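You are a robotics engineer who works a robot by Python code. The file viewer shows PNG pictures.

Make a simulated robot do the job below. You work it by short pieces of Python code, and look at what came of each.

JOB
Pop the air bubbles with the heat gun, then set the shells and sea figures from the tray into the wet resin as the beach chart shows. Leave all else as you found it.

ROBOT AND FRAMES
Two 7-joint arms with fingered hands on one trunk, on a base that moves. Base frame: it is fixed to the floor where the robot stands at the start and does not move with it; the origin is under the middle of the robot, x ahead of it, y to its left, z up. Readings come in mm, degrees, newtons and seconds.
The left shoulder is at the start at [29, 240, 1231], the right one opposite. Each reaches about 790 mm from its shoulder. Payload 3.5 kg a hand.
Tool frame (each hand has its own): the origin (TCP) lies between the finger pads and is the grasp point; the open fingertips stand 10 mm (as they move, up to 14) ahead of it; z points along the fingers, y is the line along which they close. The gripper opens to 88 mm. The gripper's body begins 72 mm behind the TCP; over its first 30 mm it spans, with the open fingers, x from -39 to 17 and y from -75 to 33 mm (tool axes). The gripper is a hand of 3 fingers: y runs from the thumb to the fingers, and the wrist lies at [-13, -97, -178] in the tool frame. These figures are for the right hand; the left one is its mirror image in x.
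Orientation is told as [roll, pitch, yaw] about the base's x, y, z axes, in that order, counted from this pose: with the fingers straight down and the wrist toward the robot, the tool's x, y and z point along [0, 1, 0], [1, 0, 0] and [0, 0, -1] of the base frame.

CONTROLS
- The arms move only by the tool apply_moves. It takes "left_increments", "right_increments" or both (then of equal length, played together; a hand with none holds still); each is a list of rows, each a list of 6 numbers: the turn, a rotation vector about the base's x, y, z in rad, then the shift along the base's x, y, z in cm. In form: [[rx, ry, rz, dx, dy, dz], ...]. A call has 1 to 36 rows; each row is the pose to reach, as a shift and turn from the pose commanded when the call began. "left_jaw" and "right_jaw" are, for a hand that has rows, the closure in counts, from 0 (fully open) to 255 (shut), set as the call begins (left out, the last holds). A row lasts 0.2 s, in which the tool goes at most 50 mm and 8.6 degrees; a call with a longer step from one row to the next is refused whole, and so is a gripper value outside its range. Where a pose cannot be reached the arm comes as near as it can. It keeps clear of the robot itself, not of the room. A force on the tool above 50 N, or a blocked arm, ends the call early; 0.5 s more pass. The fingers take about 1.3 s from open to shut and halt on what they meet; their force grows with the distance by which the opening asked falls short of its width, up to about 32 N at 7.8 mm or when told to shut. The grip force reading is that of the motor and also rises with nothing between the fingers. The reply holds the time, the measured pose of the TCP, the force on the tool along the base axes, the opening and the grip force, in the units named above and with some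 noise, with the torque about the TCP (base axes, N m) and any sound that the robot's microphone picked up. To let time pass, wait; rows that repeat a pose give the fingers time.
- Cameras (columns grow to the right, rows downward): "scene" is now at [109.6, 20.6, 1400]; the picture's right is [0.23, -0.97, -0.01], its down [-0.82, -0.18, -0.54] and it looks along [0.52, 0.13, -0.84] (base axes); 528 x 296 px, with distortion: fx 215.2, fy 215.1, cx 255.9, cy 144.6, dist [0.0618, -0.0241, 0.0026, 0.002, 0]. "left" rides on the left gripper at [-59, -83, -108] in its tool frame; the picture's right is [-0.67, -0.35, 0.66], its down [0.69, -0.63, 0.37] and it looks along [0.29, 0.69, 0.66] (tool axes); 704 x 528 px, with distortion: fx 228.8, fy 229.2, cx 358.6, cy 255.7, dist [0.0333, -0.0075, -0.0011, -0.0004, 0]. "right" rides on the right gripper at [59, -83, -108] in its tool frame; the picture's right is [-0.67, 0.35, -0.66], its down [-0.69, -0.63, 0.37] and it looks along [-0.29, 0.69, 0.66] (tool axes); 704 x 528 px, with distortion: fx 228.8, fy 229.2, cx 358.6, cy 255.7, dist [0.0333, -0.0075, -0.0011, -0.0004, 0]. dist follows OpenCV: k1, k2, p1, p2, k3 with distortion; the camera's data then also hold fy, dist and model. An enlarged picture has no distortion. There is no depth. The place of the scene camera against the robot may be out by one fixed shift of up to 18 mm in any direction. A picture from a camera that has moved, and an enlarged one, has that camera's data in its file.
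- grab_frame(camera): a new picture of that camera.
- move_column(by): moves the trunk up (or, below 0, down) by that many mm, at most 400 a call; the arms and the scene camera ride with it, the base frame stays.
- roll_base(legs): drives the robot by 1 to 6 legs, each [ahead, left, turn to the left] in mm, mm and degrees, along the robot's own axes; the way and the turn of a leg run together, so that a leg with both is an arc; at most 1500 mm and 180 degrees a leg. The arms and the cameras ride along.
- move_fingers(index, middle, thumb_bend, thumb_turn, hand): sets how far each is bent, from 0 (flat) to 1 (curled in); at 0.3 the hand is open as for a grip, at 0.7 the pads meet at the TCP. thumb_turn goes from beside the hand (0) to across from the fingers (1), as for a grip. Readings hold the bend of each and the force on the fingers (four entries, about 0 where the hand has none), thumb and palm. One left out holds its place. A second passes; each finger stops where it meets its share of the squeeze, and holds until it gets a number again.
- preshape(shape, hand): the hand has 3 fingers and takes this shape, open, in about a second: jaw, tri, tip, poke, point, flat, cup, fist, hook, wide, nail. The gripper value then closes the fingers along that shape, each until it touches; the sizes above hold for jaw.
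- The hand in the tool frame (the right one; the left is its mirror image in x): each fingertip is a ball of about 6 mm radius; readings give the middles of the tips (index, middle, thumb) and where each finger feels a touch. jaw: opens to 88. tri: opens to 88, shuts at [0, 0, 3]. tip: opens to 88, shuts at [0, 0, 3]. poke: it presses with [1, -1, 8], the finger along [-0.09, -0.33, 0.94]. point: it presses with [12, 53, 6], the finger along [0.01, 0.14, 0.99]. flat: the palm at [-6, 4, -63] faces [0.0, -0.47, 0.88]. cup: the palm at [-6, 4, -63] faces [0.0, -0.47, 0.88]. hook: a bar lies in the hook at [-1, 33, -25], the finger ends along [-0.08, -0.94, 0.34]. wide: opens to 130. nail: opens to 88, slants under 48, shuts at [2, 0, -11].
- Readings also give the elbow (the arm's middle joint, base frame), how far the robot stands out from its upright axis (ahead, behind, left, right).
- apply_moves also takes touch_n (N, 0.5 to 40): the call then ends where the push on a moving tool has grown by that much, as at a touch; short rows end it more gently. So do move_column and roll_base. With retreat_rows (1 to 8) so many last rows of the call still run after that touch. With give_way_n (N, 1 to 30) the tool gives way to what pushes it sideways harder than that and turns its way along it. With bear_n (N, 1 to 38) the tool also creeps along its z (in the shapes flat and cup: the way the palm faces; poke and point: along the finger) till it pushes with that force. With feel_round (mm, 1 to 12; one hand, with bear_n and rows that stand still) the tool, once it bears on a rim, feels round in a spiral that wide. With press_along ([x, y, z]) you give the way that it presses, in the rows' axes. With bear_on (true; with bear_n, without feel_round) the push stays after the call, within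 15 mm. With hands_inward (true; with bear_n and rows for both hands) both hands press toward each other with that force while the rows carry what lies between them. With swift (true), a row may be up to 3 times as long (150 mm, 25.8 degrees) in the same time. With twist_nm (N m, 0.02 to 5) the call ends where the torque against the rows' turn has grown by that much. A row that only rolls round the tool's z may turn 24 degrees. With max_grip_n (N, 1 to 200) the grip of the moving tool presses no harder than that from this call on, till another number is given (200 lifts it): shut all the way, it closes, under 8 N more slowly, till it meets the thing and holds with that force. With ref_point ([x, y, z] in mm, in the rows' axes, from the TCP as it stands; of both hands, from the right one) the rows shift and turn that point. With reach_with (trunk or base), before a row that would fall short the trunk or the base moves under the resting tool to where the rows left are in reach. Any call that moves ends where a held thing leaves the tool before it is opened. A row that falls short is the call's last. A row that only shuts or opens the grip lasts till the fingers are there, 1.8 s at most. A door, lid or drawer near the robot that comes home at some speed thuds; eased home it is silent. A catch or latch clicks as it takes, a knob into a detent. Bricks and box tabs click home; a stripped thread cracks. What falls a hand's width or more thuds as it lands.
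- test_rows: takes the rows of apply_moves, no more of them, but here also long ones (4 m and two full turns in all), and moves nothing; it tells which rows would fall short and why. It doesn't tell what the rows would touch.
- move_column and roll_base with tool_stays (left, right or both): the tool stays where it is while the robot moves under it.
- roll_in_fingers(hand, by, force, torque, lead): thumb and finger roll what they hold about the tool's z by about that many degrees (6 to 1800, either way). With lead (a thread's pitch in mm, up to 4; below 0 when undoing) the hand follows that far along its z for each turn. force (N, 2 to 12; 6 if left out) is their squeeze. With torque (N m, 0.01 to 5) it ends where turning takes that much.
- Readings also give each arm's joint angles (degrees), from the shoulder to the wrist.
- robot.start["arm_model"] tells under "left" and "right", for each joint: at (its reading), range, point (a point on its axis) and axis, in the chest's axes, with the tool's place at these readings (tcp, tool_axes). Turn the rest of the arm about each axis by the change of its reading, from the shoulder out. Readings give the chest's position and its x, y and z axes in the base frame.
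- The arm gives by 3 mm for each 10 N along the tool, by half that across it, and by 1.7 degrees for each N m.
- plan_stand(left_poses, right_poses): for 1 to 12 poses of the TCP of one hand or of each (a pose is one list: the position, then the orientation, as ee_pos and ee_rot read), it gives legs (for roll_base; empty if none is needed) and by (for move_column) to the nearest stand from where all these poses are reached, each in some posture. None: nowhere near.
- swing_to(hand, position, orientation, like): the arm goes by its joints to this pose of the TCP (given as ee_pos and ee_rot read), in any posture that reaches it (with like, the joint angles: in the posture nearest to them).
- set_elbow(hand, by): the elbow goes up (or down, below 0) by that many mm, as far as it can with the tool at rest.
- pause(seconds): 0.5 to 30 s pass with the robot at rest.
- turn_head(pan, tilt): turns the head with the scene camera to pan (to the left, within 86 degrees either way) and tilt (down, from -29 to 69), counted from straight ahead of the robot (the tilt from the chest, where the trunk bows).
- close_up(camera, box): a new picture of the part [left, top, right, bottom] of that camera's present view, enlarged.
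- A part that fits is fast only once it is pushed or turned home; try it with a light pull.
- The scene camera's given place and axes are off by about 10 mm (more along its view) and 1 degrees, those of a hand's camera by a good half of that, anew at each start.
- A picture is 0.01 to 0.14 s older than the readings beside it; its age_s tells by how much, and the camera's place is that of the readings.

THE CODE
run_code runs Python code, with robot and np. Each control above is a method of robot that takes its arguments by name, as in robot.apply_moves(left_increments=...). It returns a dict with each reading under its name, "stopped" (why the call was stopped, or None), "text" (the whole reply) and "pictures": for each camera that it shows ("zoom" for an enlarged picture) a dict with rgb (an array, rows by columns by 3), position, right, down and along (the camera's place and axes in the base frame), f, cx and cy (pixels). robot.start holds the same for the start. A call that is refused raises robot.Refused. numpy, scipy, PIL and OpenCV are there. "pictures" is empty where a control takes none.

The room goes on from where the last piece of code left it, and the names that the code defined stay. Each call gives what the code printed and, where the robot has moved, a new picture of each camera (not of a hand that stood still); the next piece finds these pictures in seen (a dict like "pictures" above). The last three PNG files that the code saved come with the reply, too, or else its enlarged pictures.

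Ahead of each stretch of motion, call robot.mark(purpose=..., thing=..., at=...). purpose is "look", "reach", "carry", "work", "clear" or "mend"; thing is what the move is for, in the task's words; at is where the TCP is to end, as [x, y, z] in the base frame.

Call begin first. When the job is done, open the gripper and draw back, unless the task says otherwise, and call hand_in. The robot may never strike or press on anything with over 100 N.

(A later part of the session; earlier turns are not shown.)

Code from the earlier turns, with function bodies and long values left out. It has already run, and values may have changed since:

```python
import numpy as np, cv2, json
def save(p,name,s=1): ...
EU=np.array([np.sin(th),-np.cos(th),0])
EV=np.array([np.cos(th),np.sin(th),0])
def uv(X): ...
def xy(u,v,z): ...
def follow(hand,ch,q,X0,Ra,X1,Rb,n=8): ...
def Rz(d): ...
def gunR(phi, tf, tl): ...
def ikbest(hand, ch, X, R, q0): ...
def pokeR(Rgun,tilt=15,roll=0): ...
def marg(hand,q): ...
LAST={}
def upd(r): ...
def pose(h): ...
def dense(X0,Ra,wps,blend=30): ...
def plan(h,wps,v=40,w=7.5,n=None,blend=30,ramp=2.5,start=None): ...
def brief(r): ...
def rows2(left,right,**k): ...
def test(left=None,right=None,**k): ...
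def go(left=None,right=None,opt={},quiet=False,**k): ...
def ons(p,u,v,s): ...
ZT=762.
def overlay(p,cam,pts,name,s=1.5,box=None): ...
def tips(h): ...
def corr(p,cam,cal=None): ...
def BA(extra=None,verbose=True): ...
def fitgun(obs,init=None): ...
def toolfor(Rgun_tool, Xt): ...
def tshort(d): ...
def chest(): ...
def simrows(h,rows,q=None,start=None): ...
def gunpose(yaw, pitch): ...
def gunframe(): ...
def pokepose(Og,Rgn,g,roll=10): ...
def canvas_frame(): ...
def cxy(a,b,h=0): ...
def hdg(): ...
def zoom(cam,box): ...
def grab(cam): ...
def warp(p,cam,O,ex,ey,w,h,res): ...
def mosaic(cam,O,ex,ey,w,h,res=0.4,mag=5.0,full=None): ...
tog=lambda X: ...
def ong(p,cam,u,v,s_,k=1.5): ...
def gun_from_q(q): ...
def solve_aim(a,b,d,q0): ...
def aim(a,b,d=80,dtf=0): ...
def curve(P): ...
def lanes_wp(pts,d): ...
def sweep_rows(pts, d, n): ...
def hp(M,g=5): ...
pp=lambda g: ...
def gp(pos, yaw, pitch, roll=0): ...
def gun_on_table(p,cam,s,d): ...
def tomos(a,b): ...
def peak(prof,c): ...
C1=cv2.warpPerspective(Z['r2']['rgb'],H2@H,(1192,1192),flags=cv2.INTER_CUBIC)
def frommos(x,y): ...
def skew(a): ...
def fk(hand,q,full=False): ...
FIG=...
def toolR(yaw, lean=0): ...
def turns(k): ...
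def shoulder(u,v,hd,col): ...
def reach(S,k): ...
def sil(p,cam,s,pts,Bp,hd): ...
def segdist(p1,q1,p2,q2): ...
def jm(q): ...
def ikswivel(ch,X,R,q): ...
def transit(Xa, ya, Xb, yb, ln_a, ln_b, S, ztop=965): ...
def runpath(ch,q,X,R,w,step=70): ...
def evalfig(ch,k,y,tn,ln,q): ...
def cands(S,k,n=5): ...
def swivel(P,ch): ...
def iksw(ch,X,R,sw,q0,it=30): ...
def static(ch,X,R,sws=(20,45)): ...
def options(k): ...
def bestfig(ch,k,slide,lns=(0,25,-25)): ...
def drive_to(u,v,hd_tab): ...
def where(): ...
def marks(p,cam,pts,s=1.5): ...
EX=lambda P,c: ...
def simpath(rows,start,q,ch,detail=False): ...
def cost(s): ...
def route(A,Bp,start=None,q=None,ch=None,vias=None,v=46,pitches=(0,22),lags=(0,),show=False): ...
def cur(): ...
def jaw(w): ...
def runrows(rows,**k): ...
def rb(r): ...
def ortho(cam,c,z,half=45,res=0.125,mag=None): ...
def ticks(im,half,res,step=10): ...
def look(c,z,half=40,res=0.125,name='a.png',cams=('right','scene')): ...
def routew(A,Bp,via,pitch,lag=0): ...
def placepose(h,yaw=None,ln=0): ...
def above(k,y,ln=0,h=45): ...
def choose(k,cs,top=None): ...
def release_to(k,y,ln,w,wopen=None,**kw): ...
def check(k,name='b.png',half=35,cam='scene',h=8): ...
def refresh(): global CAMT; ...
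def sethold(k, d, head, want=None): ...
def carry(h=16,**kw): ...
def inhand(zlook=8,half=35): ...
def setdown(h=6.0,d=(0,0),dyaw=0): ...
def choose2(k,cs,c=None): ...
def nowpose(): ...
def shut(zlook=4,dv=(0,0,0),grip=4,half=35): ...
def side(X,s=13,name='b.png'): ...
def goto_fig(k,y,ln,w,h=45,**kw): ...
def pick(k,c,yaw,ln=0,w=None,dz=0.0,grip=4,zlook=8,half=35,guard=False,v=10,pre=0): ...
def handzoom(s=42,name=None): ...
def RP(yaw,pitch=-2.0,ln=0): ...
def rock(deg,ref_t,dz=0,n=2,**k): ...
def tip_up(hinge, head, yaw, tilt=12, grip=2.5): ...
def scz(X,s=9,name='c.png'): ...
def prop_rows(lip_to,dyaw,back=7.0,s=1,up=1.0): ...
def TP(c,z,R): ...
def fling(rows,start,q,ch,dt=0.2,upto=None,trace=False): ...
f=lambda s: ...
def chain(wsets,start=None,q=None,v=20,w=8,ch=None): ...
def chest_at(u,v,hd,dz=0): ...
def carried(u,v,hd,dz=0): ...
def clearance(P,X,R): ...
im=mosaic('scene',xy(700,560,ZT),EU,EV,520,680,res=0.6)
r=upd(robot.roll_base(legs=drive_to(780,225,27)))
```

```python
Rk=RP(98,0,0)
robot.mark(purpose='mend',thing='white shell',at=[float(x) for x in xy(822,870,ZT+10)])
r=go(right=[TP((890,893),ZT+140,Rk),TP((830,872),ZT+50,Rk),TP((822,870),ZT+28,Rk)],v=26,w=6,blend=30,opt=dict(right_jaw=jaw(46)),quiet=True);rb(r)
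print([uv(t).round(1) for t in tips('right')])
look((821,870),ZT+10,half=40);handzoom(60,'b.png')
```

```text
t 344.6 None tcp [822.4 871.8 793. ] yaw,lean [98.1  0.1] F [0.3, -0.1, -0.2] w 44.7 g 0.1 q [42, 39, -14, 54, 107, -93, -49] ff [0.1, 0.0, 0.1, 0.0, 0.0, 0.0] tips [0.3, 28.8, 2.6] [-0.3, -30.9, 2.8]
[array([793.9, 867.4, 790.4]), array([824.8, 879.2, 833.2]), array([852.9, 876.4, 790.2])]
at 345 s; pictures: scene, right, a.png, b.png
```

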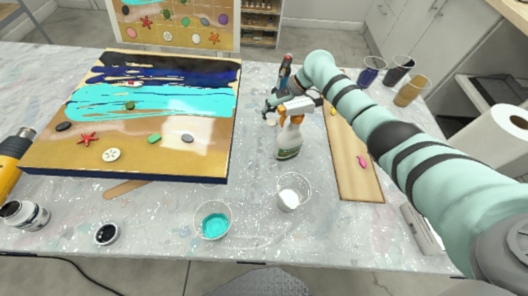

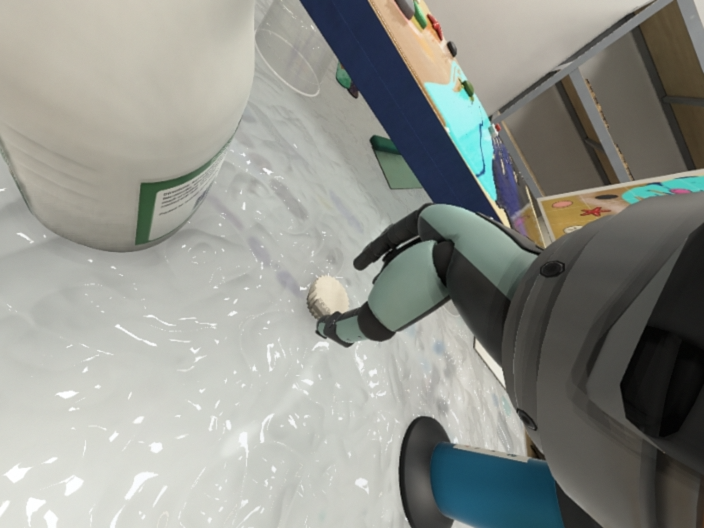

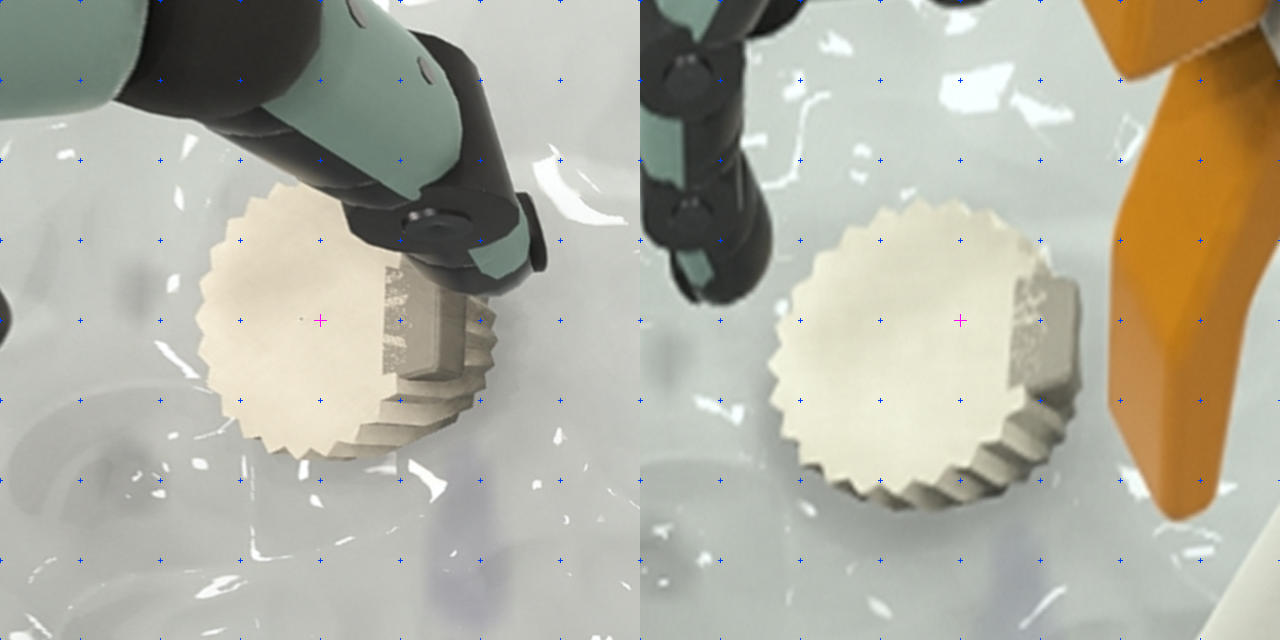

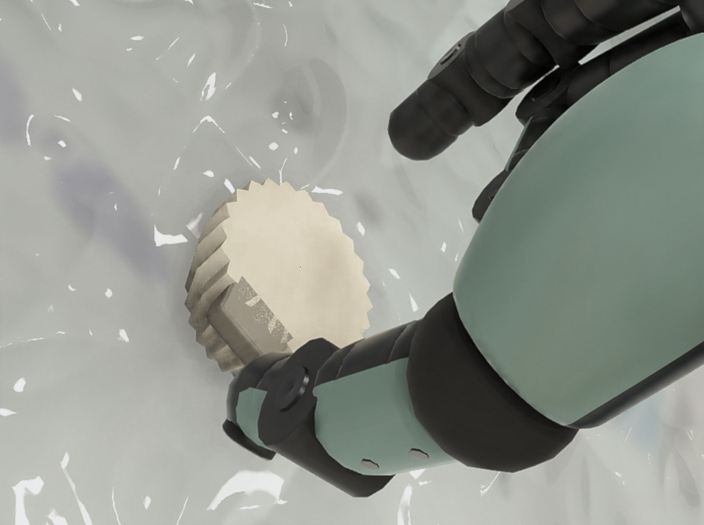

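```python
Rk=RP(94,-0.5,0);Xk,_=TP((820.3,869.6),ZT+7.3,Rk)
r=go(right=[(Xk+[0,0,9],Rk),(Xk,Rk)],v=7,w=4,blend=6,ramp=2,quiet=True);rb(r)
print([uv(t).round(1) for t in tips('right')])
look((821,870),ZT+8,half=40);handzoom(50,'b.png')
```

```text
t 346.0 None tcp [819.5 867.4 772.8] yaw,lean [94.  -0.1] F [0.1, -0.3, -0.2] w 44.7 g 0.2 q [40, 38, -14, 54, 104, -88, -49] ff [0.1, 0.0, 0.1, 0.0, 0.0, 0.1] tips [0.3, 28.8, 2.6] [-0.3, -30.9, 2.8]
[array([790.8, 865.1, 770.4]), array([822.6, 874.8, 813. ]), array([850.3, 869.9, 769.8])]
at 346 s; pictures: scene, right, a.png, b.png
```

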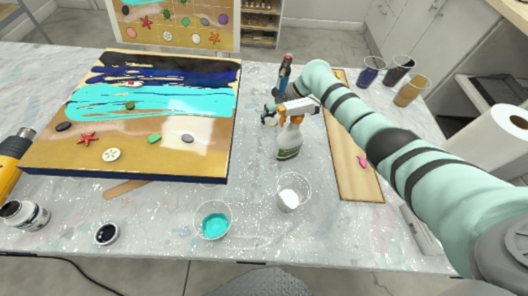

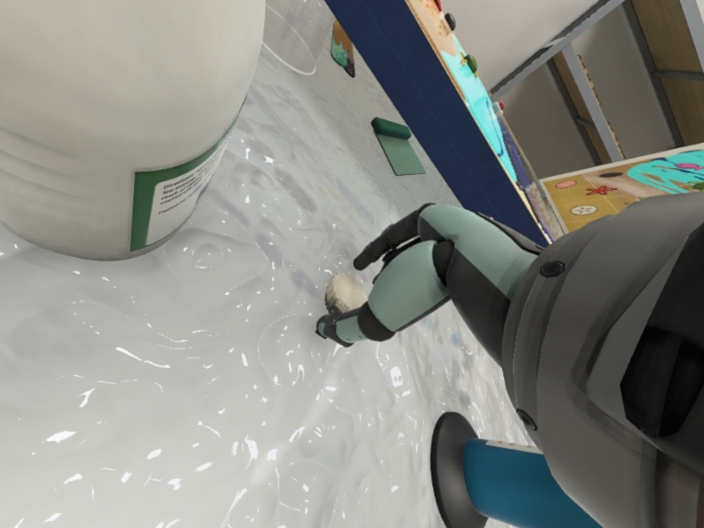

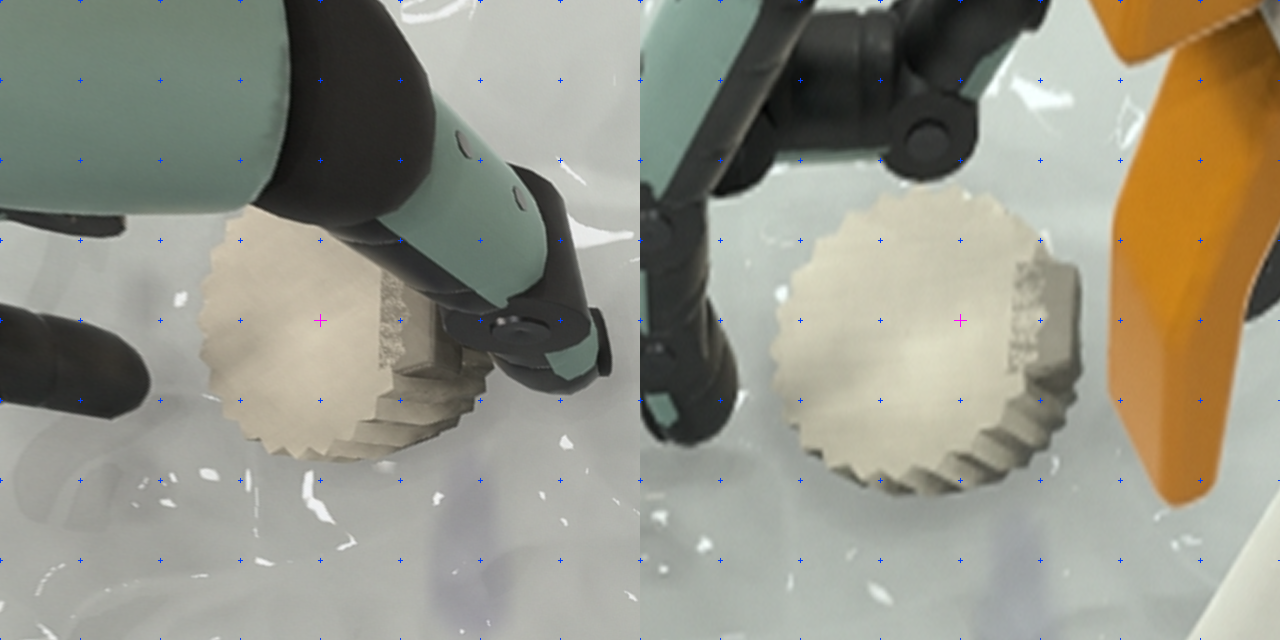

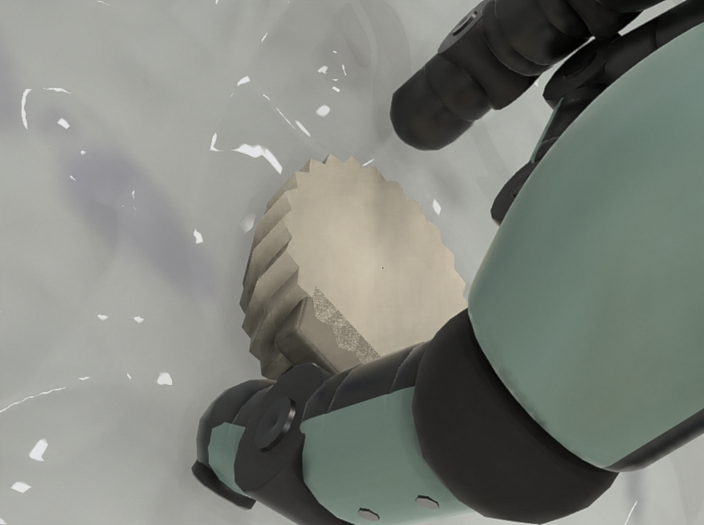

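```python
X,R=pose('right');rv=np.array([0,0,np.radians(-2)]);d=xy(0.5,3.8,-1.0)/10
r=upd(robot.apply_moves(right_increments=[[*map(float,rv),*map(float,d)]]*2,right_jaw=255,max_grip_n=3));rb(r)
for i in range(3):
    if min(r['right_finger forces'][0],r['right_finger forces'][4])>1.2: break
    r=upd(robot.pause(seconds=0.5));rb(r)
print([uv(t).round(1) for t in tips('right')])
look((821,870),ZT+8,half=40);handzoom(42,'b.png')
```

```text
t 346.9 None tcp [820.3 871.3 772.4] yaw,lean [92.  -0.2] F [0.0, -0.4, 1.8] w 33.7 g 2.8 q [41, 38, -14, 53, 103, -86, -49] ff [0.5, 0.0, 0.0, 0.0, 0.7, 0.1] tips [-0.1, 21.3, 3.0] [0.6, -22.9, 2.9] right_touch: [[0.4, 20.1, 7.5], -, [-0.5, -17.6, 4.6]]
t 347.4 None tcp [820.5 871.4 772.4] yaw,lean [92.  -0.2] F [-0.2, -0.5, 0.6] w 30.6 g 2.8 q [41, 38, -14, 53, 103, -86, -49] ff [3.3, 0.0, 0.0, 0.1, 3.1, 0.0] tips [-0.6, 21.6, 2.6] [-0.4, -21.4, 2.0] right_touch: [[-2.2, 21.2, 7.9], -, [0.1, -16.9, 3.4]]
[array([798.8, 871.3, 769.9]), array([823.5, 878.7, 815.7]), array([841.8, 872.6, 770.3])]
at 347 s; pictures: scene, right, a.png, b.png
```

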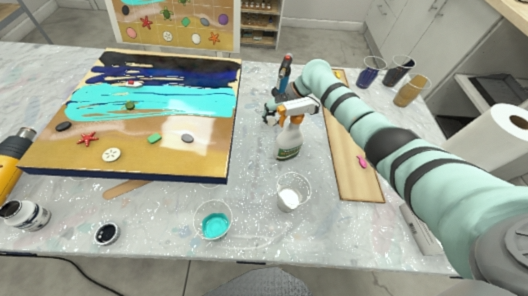

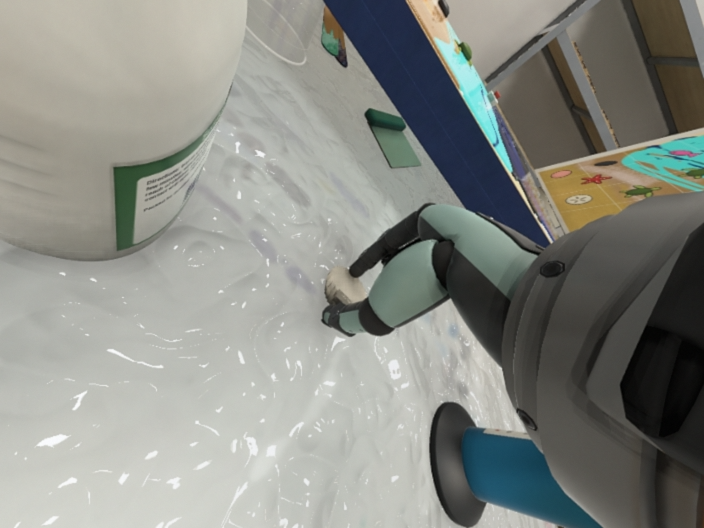

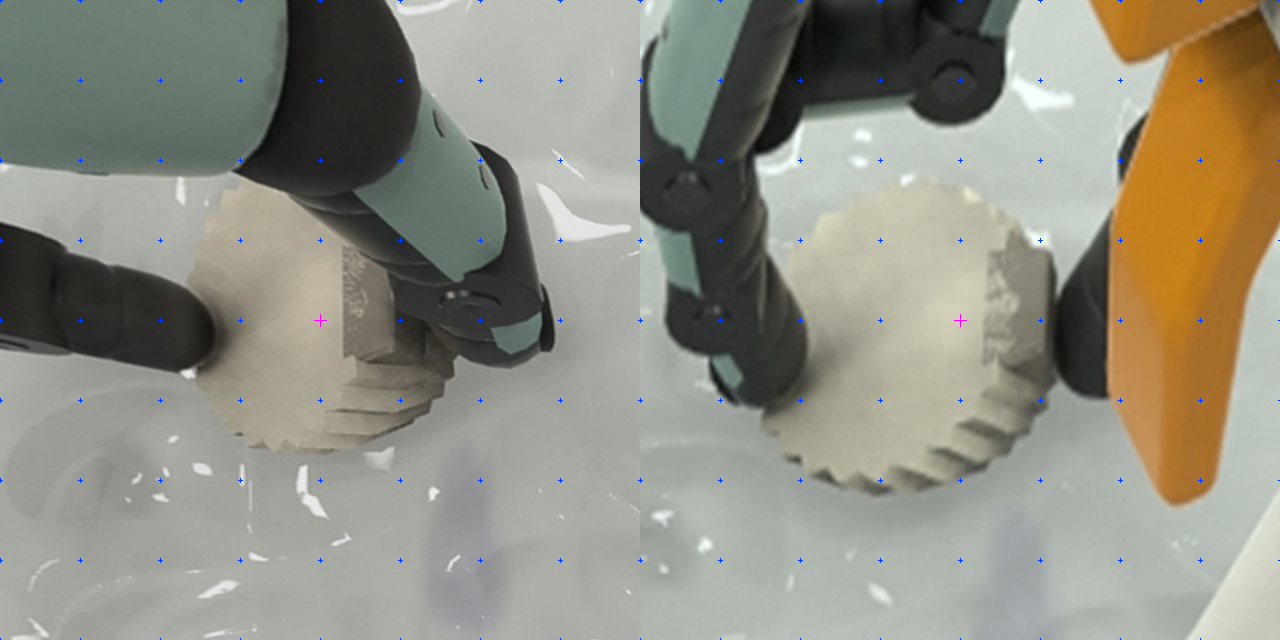

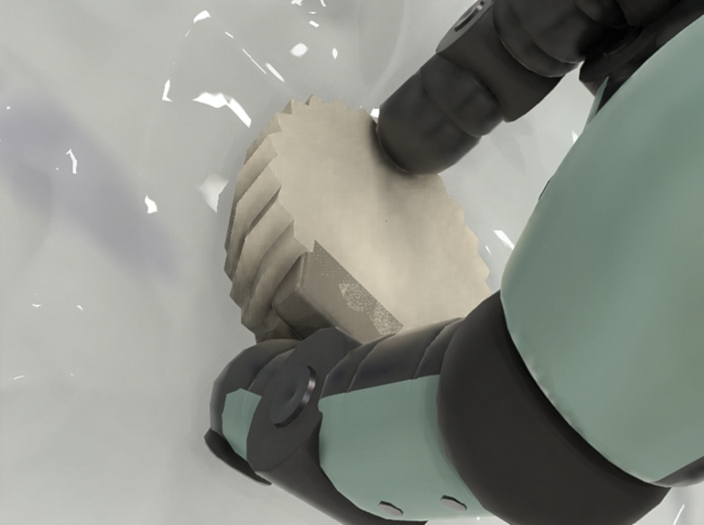

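```python
r=upd(robot.apply_moves(right_increments=[[0,0,0,0,0,z] for z in(.15,.4,.7,1.0,1.2)]));rb(r)
print([uv(t).round(1) for t in tips('right')])
look((821,870),ZT+18,half=40);handzoom(42,'b.png')
```

```text
t 348.6 None tcp [818.1 872.  784.8] yaw,lean [92.1 -0.2] F [0.6, -0.4, -0.8] w 31.4 g 3.3 q [40, 39, -14, 56, 103, -88, -46] ff [3.3, 0.0, 0.2, 0.0, 2.5, 0.0] tips [0.5, 21.4, 2.9] [-0.4, -21.4, 2.0] right_touch: [[-1.7, 21.1, 7.9], -, [-0.2, -17.1, 4.1]]
[array([796.7, 870.7, 782. ]), array([821.2, 879.2, 828.1]), array([839.5, 873.1, 782.7])]
at 349 s; pictures: scene, right, a.png, b.png
```

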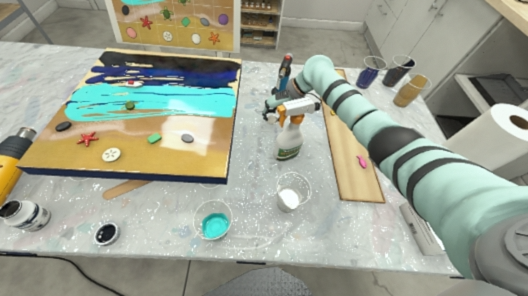

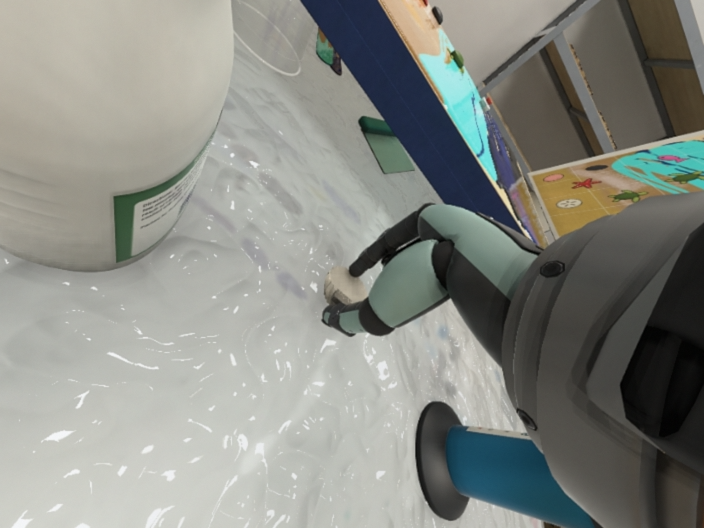

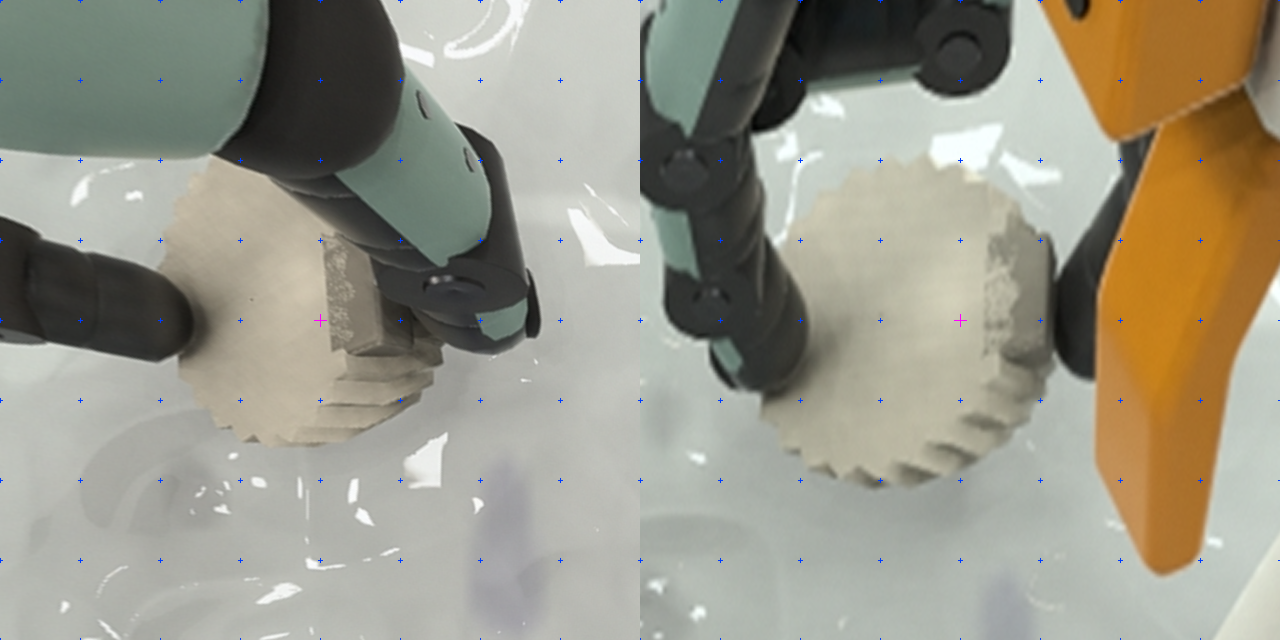

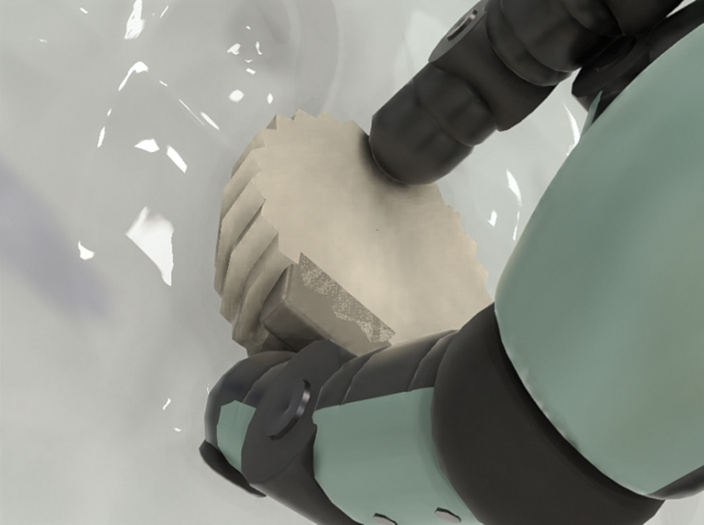

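```python
for c,yw,l0,y1,l1 in [((960,840),5,-55,85,40),((955,830),0,-58,80,40),((950,850),5,-58,70,40),((965,820),-10,-58,70,42),((960,850),-10,-58,88,38)]:
    print(c,yw,l0,y1,l1)
    Ra=RP(yw+90,-0.5,0);Rb=RP(yw,0,l0);Rc=RP(y1,0,l1)
    st,q=chain([('carry',[TP((900,872),ZT+20,RP(95,-.5,0)),TP(c,ZT+18,Ra),TP(c,ZT+8,Ra)]),('turn',[TP(c,ZT+35,Ra),TP(c,ZT+35,Rb),TP(c,ZT+8.5,Rb)]),
      ('roll',[TP(c,ZT+30,Rb),TP(c,ZT+30,Rc)]),('pivot',[TP((c[0],c[1]-15),ZT+8,Rc)])])
```

```text
(960, 840) 5 -55 85 40
   carry {'err': 0.2, 'cl': (18, 'cam', 'spray'), 'jm': (42, 4), 'dq': 3, 'sw': 56, 'j6': 88, 'n': 10} [ 25.  49.  -5.  61. 115. -95. -56.]
   turn {'err': 0.2, 'cl': (12, 'wrist', 'top'), 'jm': (37, 5), 'dq': 6, 'sw': 58, 'j6': 48, 'n': 17} [  3.  43.   6.  71. 121. -49.   0.]
   roll {'err': 0.2, 'cl': (18, 'wrist', 'top'), 'jm': (43, 5), 'dq': 5, 'sw': 60, 'j6': 45, 'n': 18} [ -2.  47.   2.  98.  76. -45. -65.]
   pivot {'err': 0.2, 'cl': (17, 'cam', 'top'), 'jm': (46, 4), 'dq': 2, 'sw': 60, 'j6': 42, 'n': 3} [ -4.  44.   1.  98.  74. -42. -68.]
(955, 830) 0 -58 80 40
   carry {'err': 0.2, 'cl': (18, 'cam', 'spray'), 'jm': (42, 4), 'dq': 5, 'sw': 57, 'j6': 88, 'n': 10} [ 21.  49.  -4.  68. 113. -90. -51.]
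   turn {'err': 0.2, 'cl': (6, 'wrist', 'top'), 'jm': (40, 5), 'dq': 6, 'sw': 56, 'j6': 42, 'n': 17} [ -1.  39.   8.  76. 118. -43.   3.]
   roll {'err': 0.2, 'cl': (12, 'wrist', 'top'), 'jm': (41, 4), 'dq': 4, 'sw': 63, 'j6': 41, 'n': 18} [ -4.  48.  -1. 103.  63. -41. -50.]
   pivot {'err': 0.2, 'cl': (11, 'fing', 'spray'), 'jm': (41, 4), 'dq': 1, 'sw': 62, 'j6': 38, 'n': 3} [ -6.  46.  -2. 102.  60. -38. -52.]
(950, 850) 5 -58 70 40
   carry {'err': 0.2, 'cl': (18, 'cam', 'spray'), 'jm': (42, 4), 'dq': 3, 'sw': 54, 'j6': 88, 'n': 10} [ 28.  48.  -6.  58. 114. -95. -57.]
   turn {'err': 0.2, 'cl': (6, 'wrist', 'top'), 'jm': (36, 5), 'dq': 6, 'sw': 55, 'j6': 50, 'n': 17} [  6.  41.   6.  66. 124. -51.  -2.]
   roll {'err': 0.2, 'cl': (12, 'wrist', 'top'), 'jm': (40, 5), 'dq': 7, 'sw': 64, 'j6': 41, 'n': 17} [  1.  50.  -7. 102.  44. -42. -24.]
   pivot {'err': 0.2, 'cl': (9, 'palm', 'spray'), 'jm': (42, 4), 'dq': 2, 'sw': 63, 'j6': 40, 'n': 3} [ -1.  47.  -7. 102.  40. -40. -25.]
(965, 820) -10 -58 70 42
   carry {'err': 0.2, 'cl': (18, 'cam', 'spray'), 'jm': (42, 4), 'dq': 6, 'sw': 59, 'j6': 82, 'n': 11} [ 14.  50.  -2.  76. 108. -82. -43.]
   turn {'err': 0.2, 'cl': (5, 'fore', 'box'), 'jm': (49, 5), 'dq': 7, 'sw': 55, 'j6': 31, 'n': 17} [ -7.  36.  10.  85. 102. -32.  14.]
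   roll {'err': 0.2, 'cl': (8, 'fore', 'box'), 'jm': (36, 4), 'dq': 4, 'sw': 66, 'j6': 30, 'n': 18} [ -7.  49.  -5. 108.  38. -40. -23.]
   pivot {'err': 0.3, 'cl': (12, 'fing', 'spray'), 'jm': (36, 4), 'dq': 2, 'sw': 64, 'j6': 37, 'n': 3} [ -9.  46.  -5. 107.  35. -37. -24.]
(960, 850) -10 -58 88 38
   carry {'err': 0.2, 'cl': (18, 'cam', 'spray'), 'jm': (42, 4), 'dq': 5, 'sw': 57, 'j6': 83, 'n': 10} [ 21.  49.  -3.  67. 108. -83. -46.]
   turn {'err': 0.2, 'cl': (6, 'wrist', 'top'), 'jm': (48, 5), 'dq': 7, 'sw': 54, 'j6': 32, 'n': 17} [ -2.  37.   8.  79. 104. -32.  12.]
   roll {'err': 0.2, 'cl': (12, 'wrist', 'top'), 'jm': (50, 4), 'dq': 7, 'sw': 57, 'j6': 32, 'n': 19} [  1.  46.   4.  94.  84. -51. -71.]
   pivot {'err': 0.2, 'cl': (21, 'cam', 'top'), 'jm': (50, 4), 'dq': 2, 'sw': 57, 'j6': 49, 'n': 3} [ -1.  43.   4.  94.  82. -49. -74.]
at 349 s; pictures: none, as the robot has not moved
```

```python
c=(965,845);Ra=RP(96,-0.5,0)
robot.mark(purpose='mend',thing='white shell',at=[float(x) for x in xy(*c,ZT+11)])
r=go(right=[TP((900,872),ZT+18,Ra),TP(c,ZT+16,Ra),TP(c,ZT+8.2,Ra)],v=16,w=4,blend=12,ramp=3,quiet=True);rb(r)
print([uv(t).round(1) for t in tips('right')])
look(c,ZT+8,half=40);handzoom(42,'b.png')
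```

```text
t 351.7 None tcp [967.2 844.  774.1] yaw,lean [95.8  0. ] F [-1.1, -0.3, 2.0] w 26.6 g 2.5 q [26, 49, -5, 59, 116, -97, -58] ff [2.2, 0.0, 0.1, 0.0, 1.5, 0.1] tips [0.6, 17.5, 2.6] [1.1, -19.6, 1.9] right_touch: [[-2.3, 18.7, 9.6], -, [0.9, -14.0, 3.9]]
[array([949.8, 841.6, 771.7]), array([970. , 851.3, 817.4]), array([986.7, 844.8, 772. ])]
at 352 s; pictures: scene, right, a.png, b.png
```

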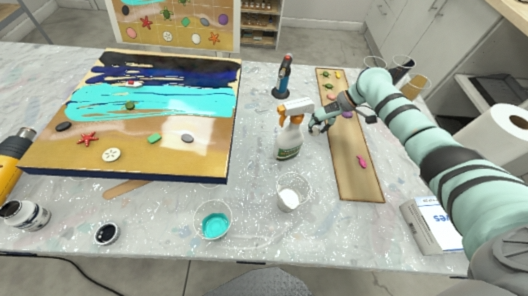

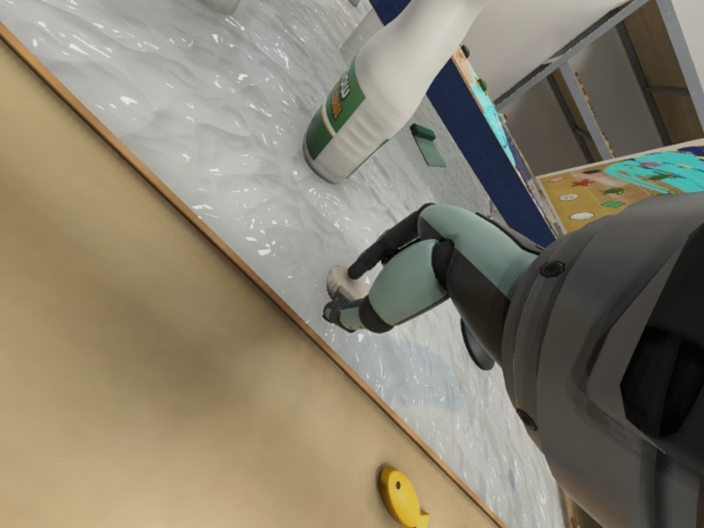

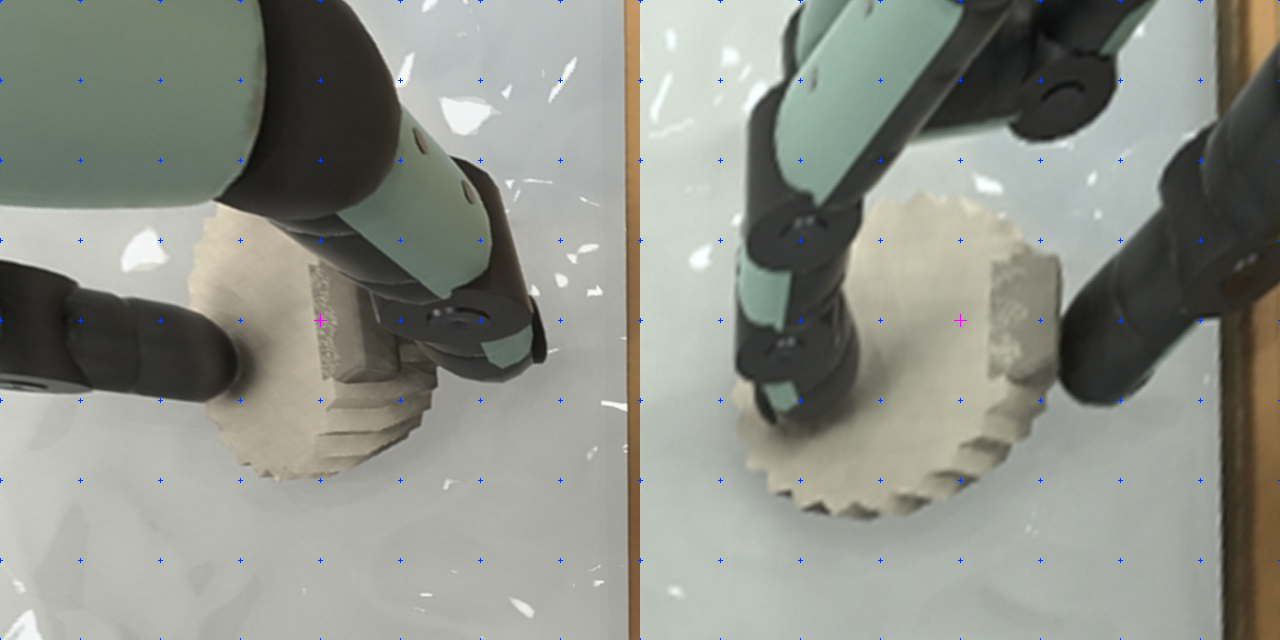

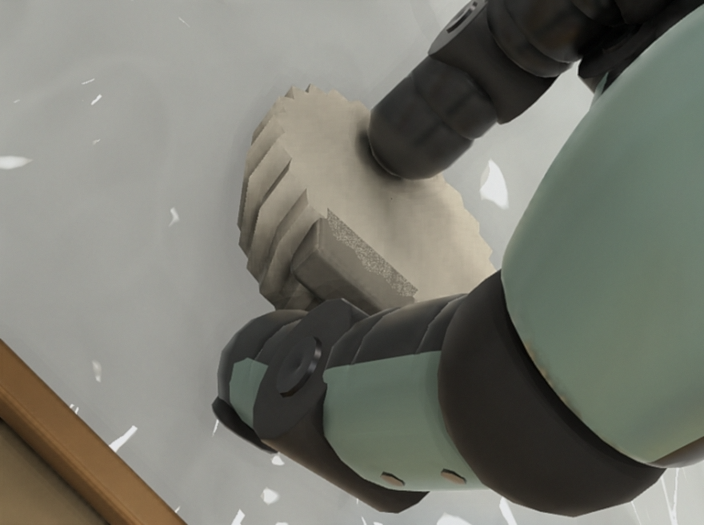

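```python
r=upd(robot.apply_moves(right_increments=[[0,0,0,0,0,0.1]],right_jaw=jaw(38)));rb(r)
c=(963,845);Rb=RP(4,0,-52)
robot.mark(purpose='mend',thing='white shell',at=[float(x) for x in xy(*c,ZT+11)])
r=go(right=[TP((966,845),ZT+28,RP(90,0,-3)),TP(c,ZT+34,RP(45,0,-26)),TP(c,ZT+30,Rb)],v=12,w=8,blend=12,ramp=2,opt=dict(right_jaw=jaw(44)),quiet=True);rb(r)
print([uv(t).round(1) for t in tips('right')])
look(c,ZT+10,half=40);handzoom(60,'b.png')
```

```text
t 352.5 None tcp [966.9 844.5 774. ] yaw,lean [95.8 -0.1] F [-1.3, -0.4, -0.5] w 38.1 g 0.0 q [26, 49, -5, 59, 116, -97, -58] ff [0.0, 0.0, 0.0, 0.0, 0.0, 0.0] tips [-0.3, 25.7, 2.8] [1.0, -25.6, 1.7]
t 356.7 None tcp [963.3 845.4 792.6] yaw,lean [  4.  -51.7] F [-0.6, -0.5, -0.3] w 42.7 g 0.0 q [1, 45, 7, 78, 112, -46, 10] ff [0.0, 0.0, 0.0, 0.0, 0.0, 0.0] tips [-0.3, 27.6, 2.8] [-0.1, -27.8, 2.3]
[array([959.3, 872.8, 790.7]), array([998.8, 844.9, 812.3]), array([963.5, 817.5, 791. ])]
at 357 s; pictures: scene, right, a.png, b.png
```

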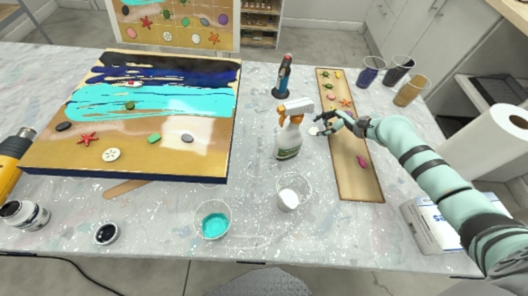

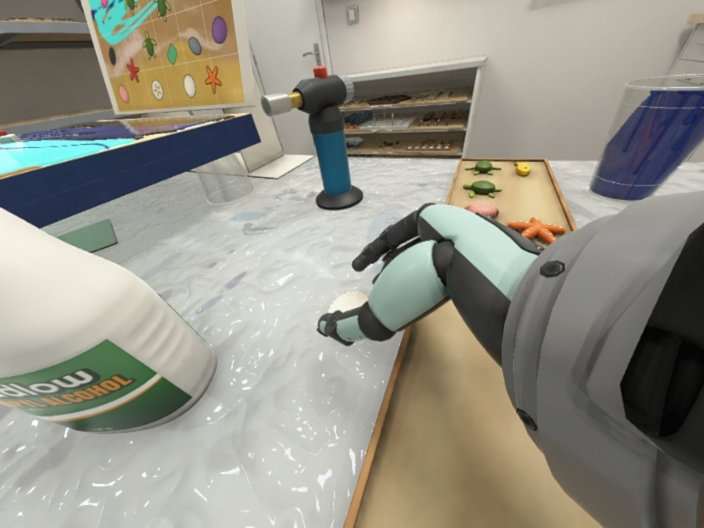

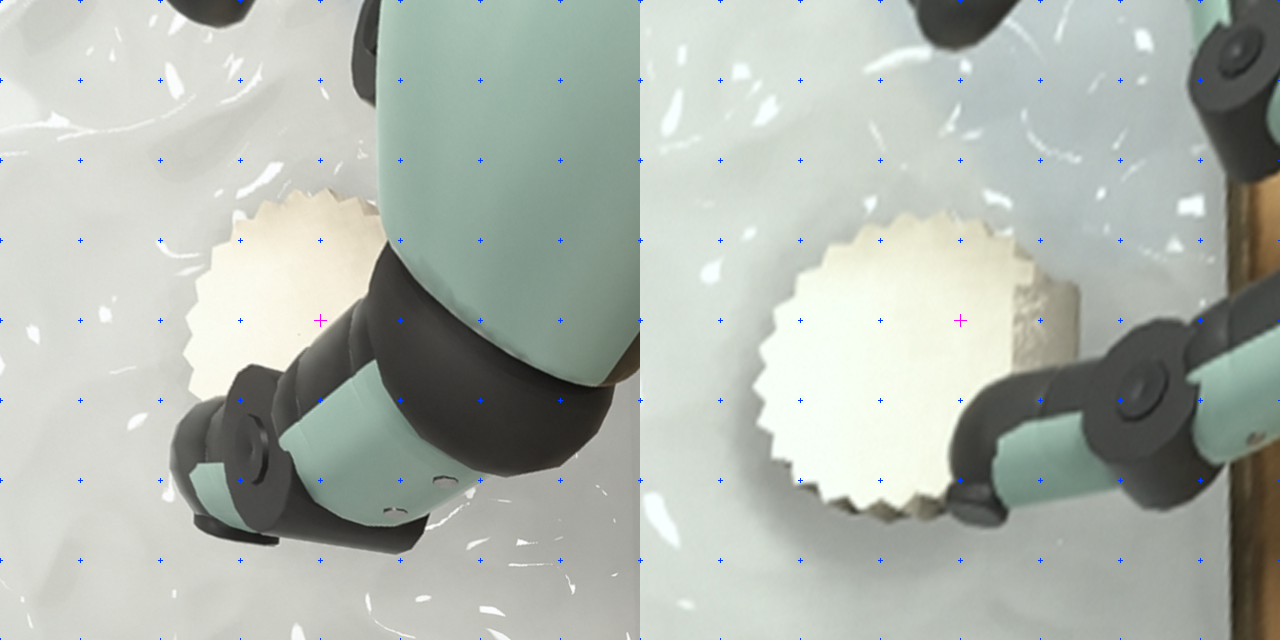

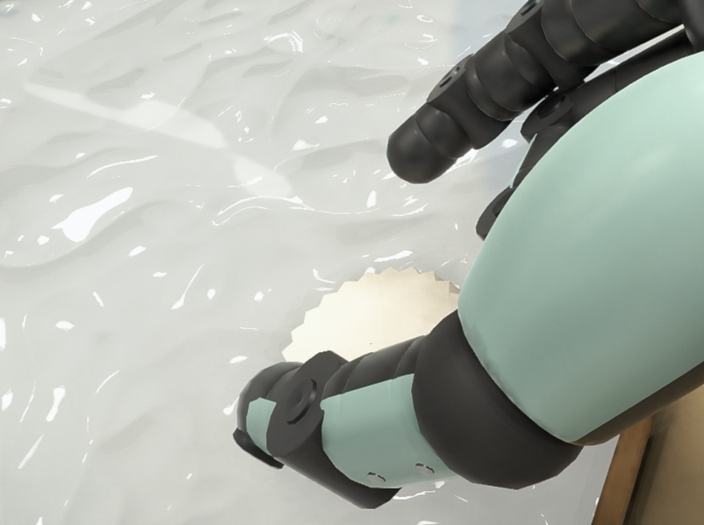

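```python
Rb=RP(3,0,-52);c=(962.5,843.3)
r=go(right=[TP(c,ZT+16,Rb),TP(c,ZT+8.0,Rb)],v=7,w=4,blend=6,ramp=2,quiet=True);rb(r)
print([uv(t).round(1) for t in tips('right')])
look(c,ZT+9,half=40);handzoom(45,'b.png')
```

```text
t 358.1 None tcp [965.8 843.4 772.2] yaw,lean [  2.8 -52.1] F [0.2, 0.7, -0.1] w 42.7 g 0.0 q [2, 42, 7, 74, 113, -46, 6] ff [0.1, 0.0, 0.1, 0.0, 0.1, 0.0] tips [-0.3, 27.6, 2.8] [-0.1, -27.8, 2.3]
[array([962.4, 870.9, 770.1]), array([1001.5,  842.4,  791.7]), array([965.4, 815.6, 770.9])]
at 358 s; pictures: scene, right, a.png, b.png
```

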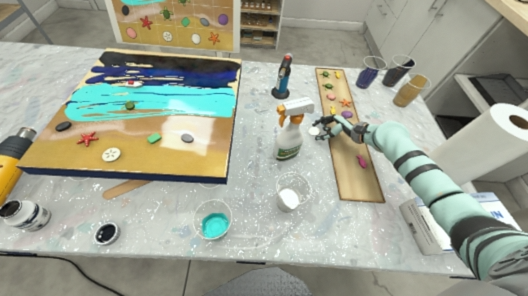

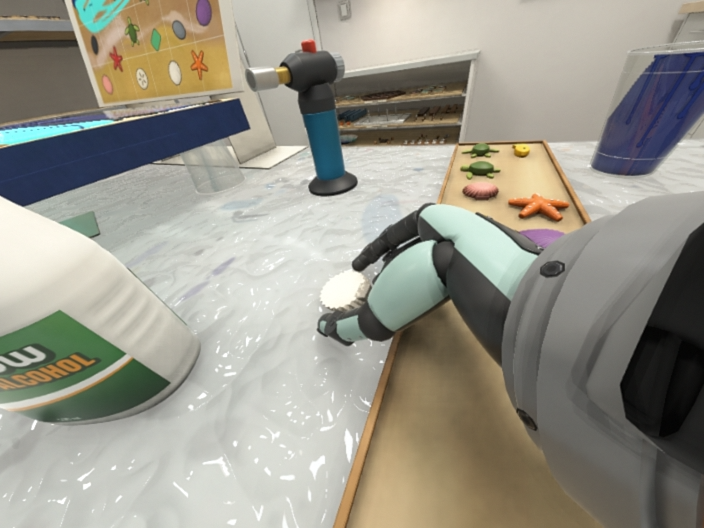

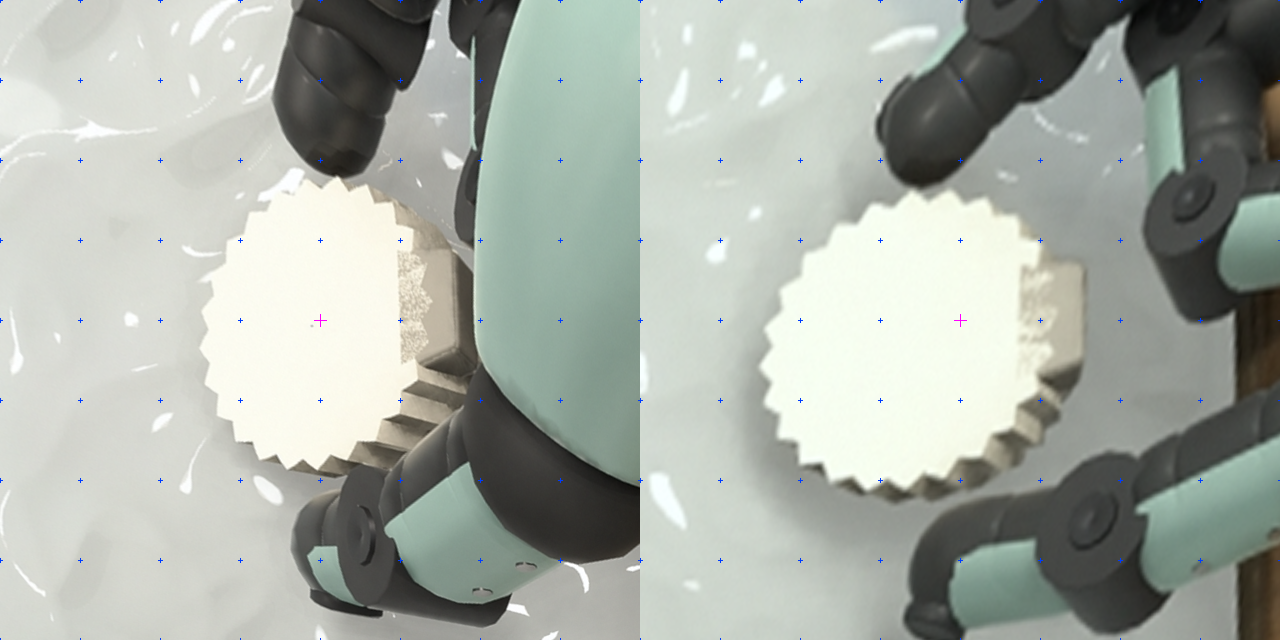

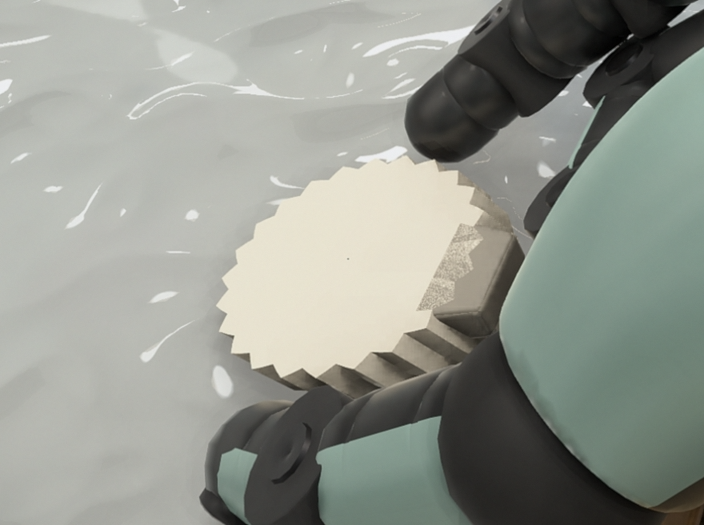

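```python
r=shut(zlook=4.5,dv=(-0.8,0.3,-0.2),grip=3,half=35)
print([uv(t).round(1) for t in tips('right')]);handzoom(42,'b.png')
```

```text
t 359.4 None tcp [965.4 843.1 771.8] yaw,lean [  2.8 -52.1] F [-0.9, -0.2, 0.2] w 29.6 g 3.2 q [2, 42, 7, 74, 112, -46, 6] ff [2.7, 0.1, 0.0, 0.0, 2.7, 0.0] tips [0.1, 21.3, 4.4] [0.0, -21.0, 1.7] right_touch: [[-0.2, 17.0, 4.4], -, [-1.5, -18.1, 4.2]]
[array([960.9, 864.2, 769.1]), array([1004.3,  841.9,  793.4]), array([965.1, 822.1, 770.8])]
at 359 s; pictures: scene, right, a.png, b.png
```

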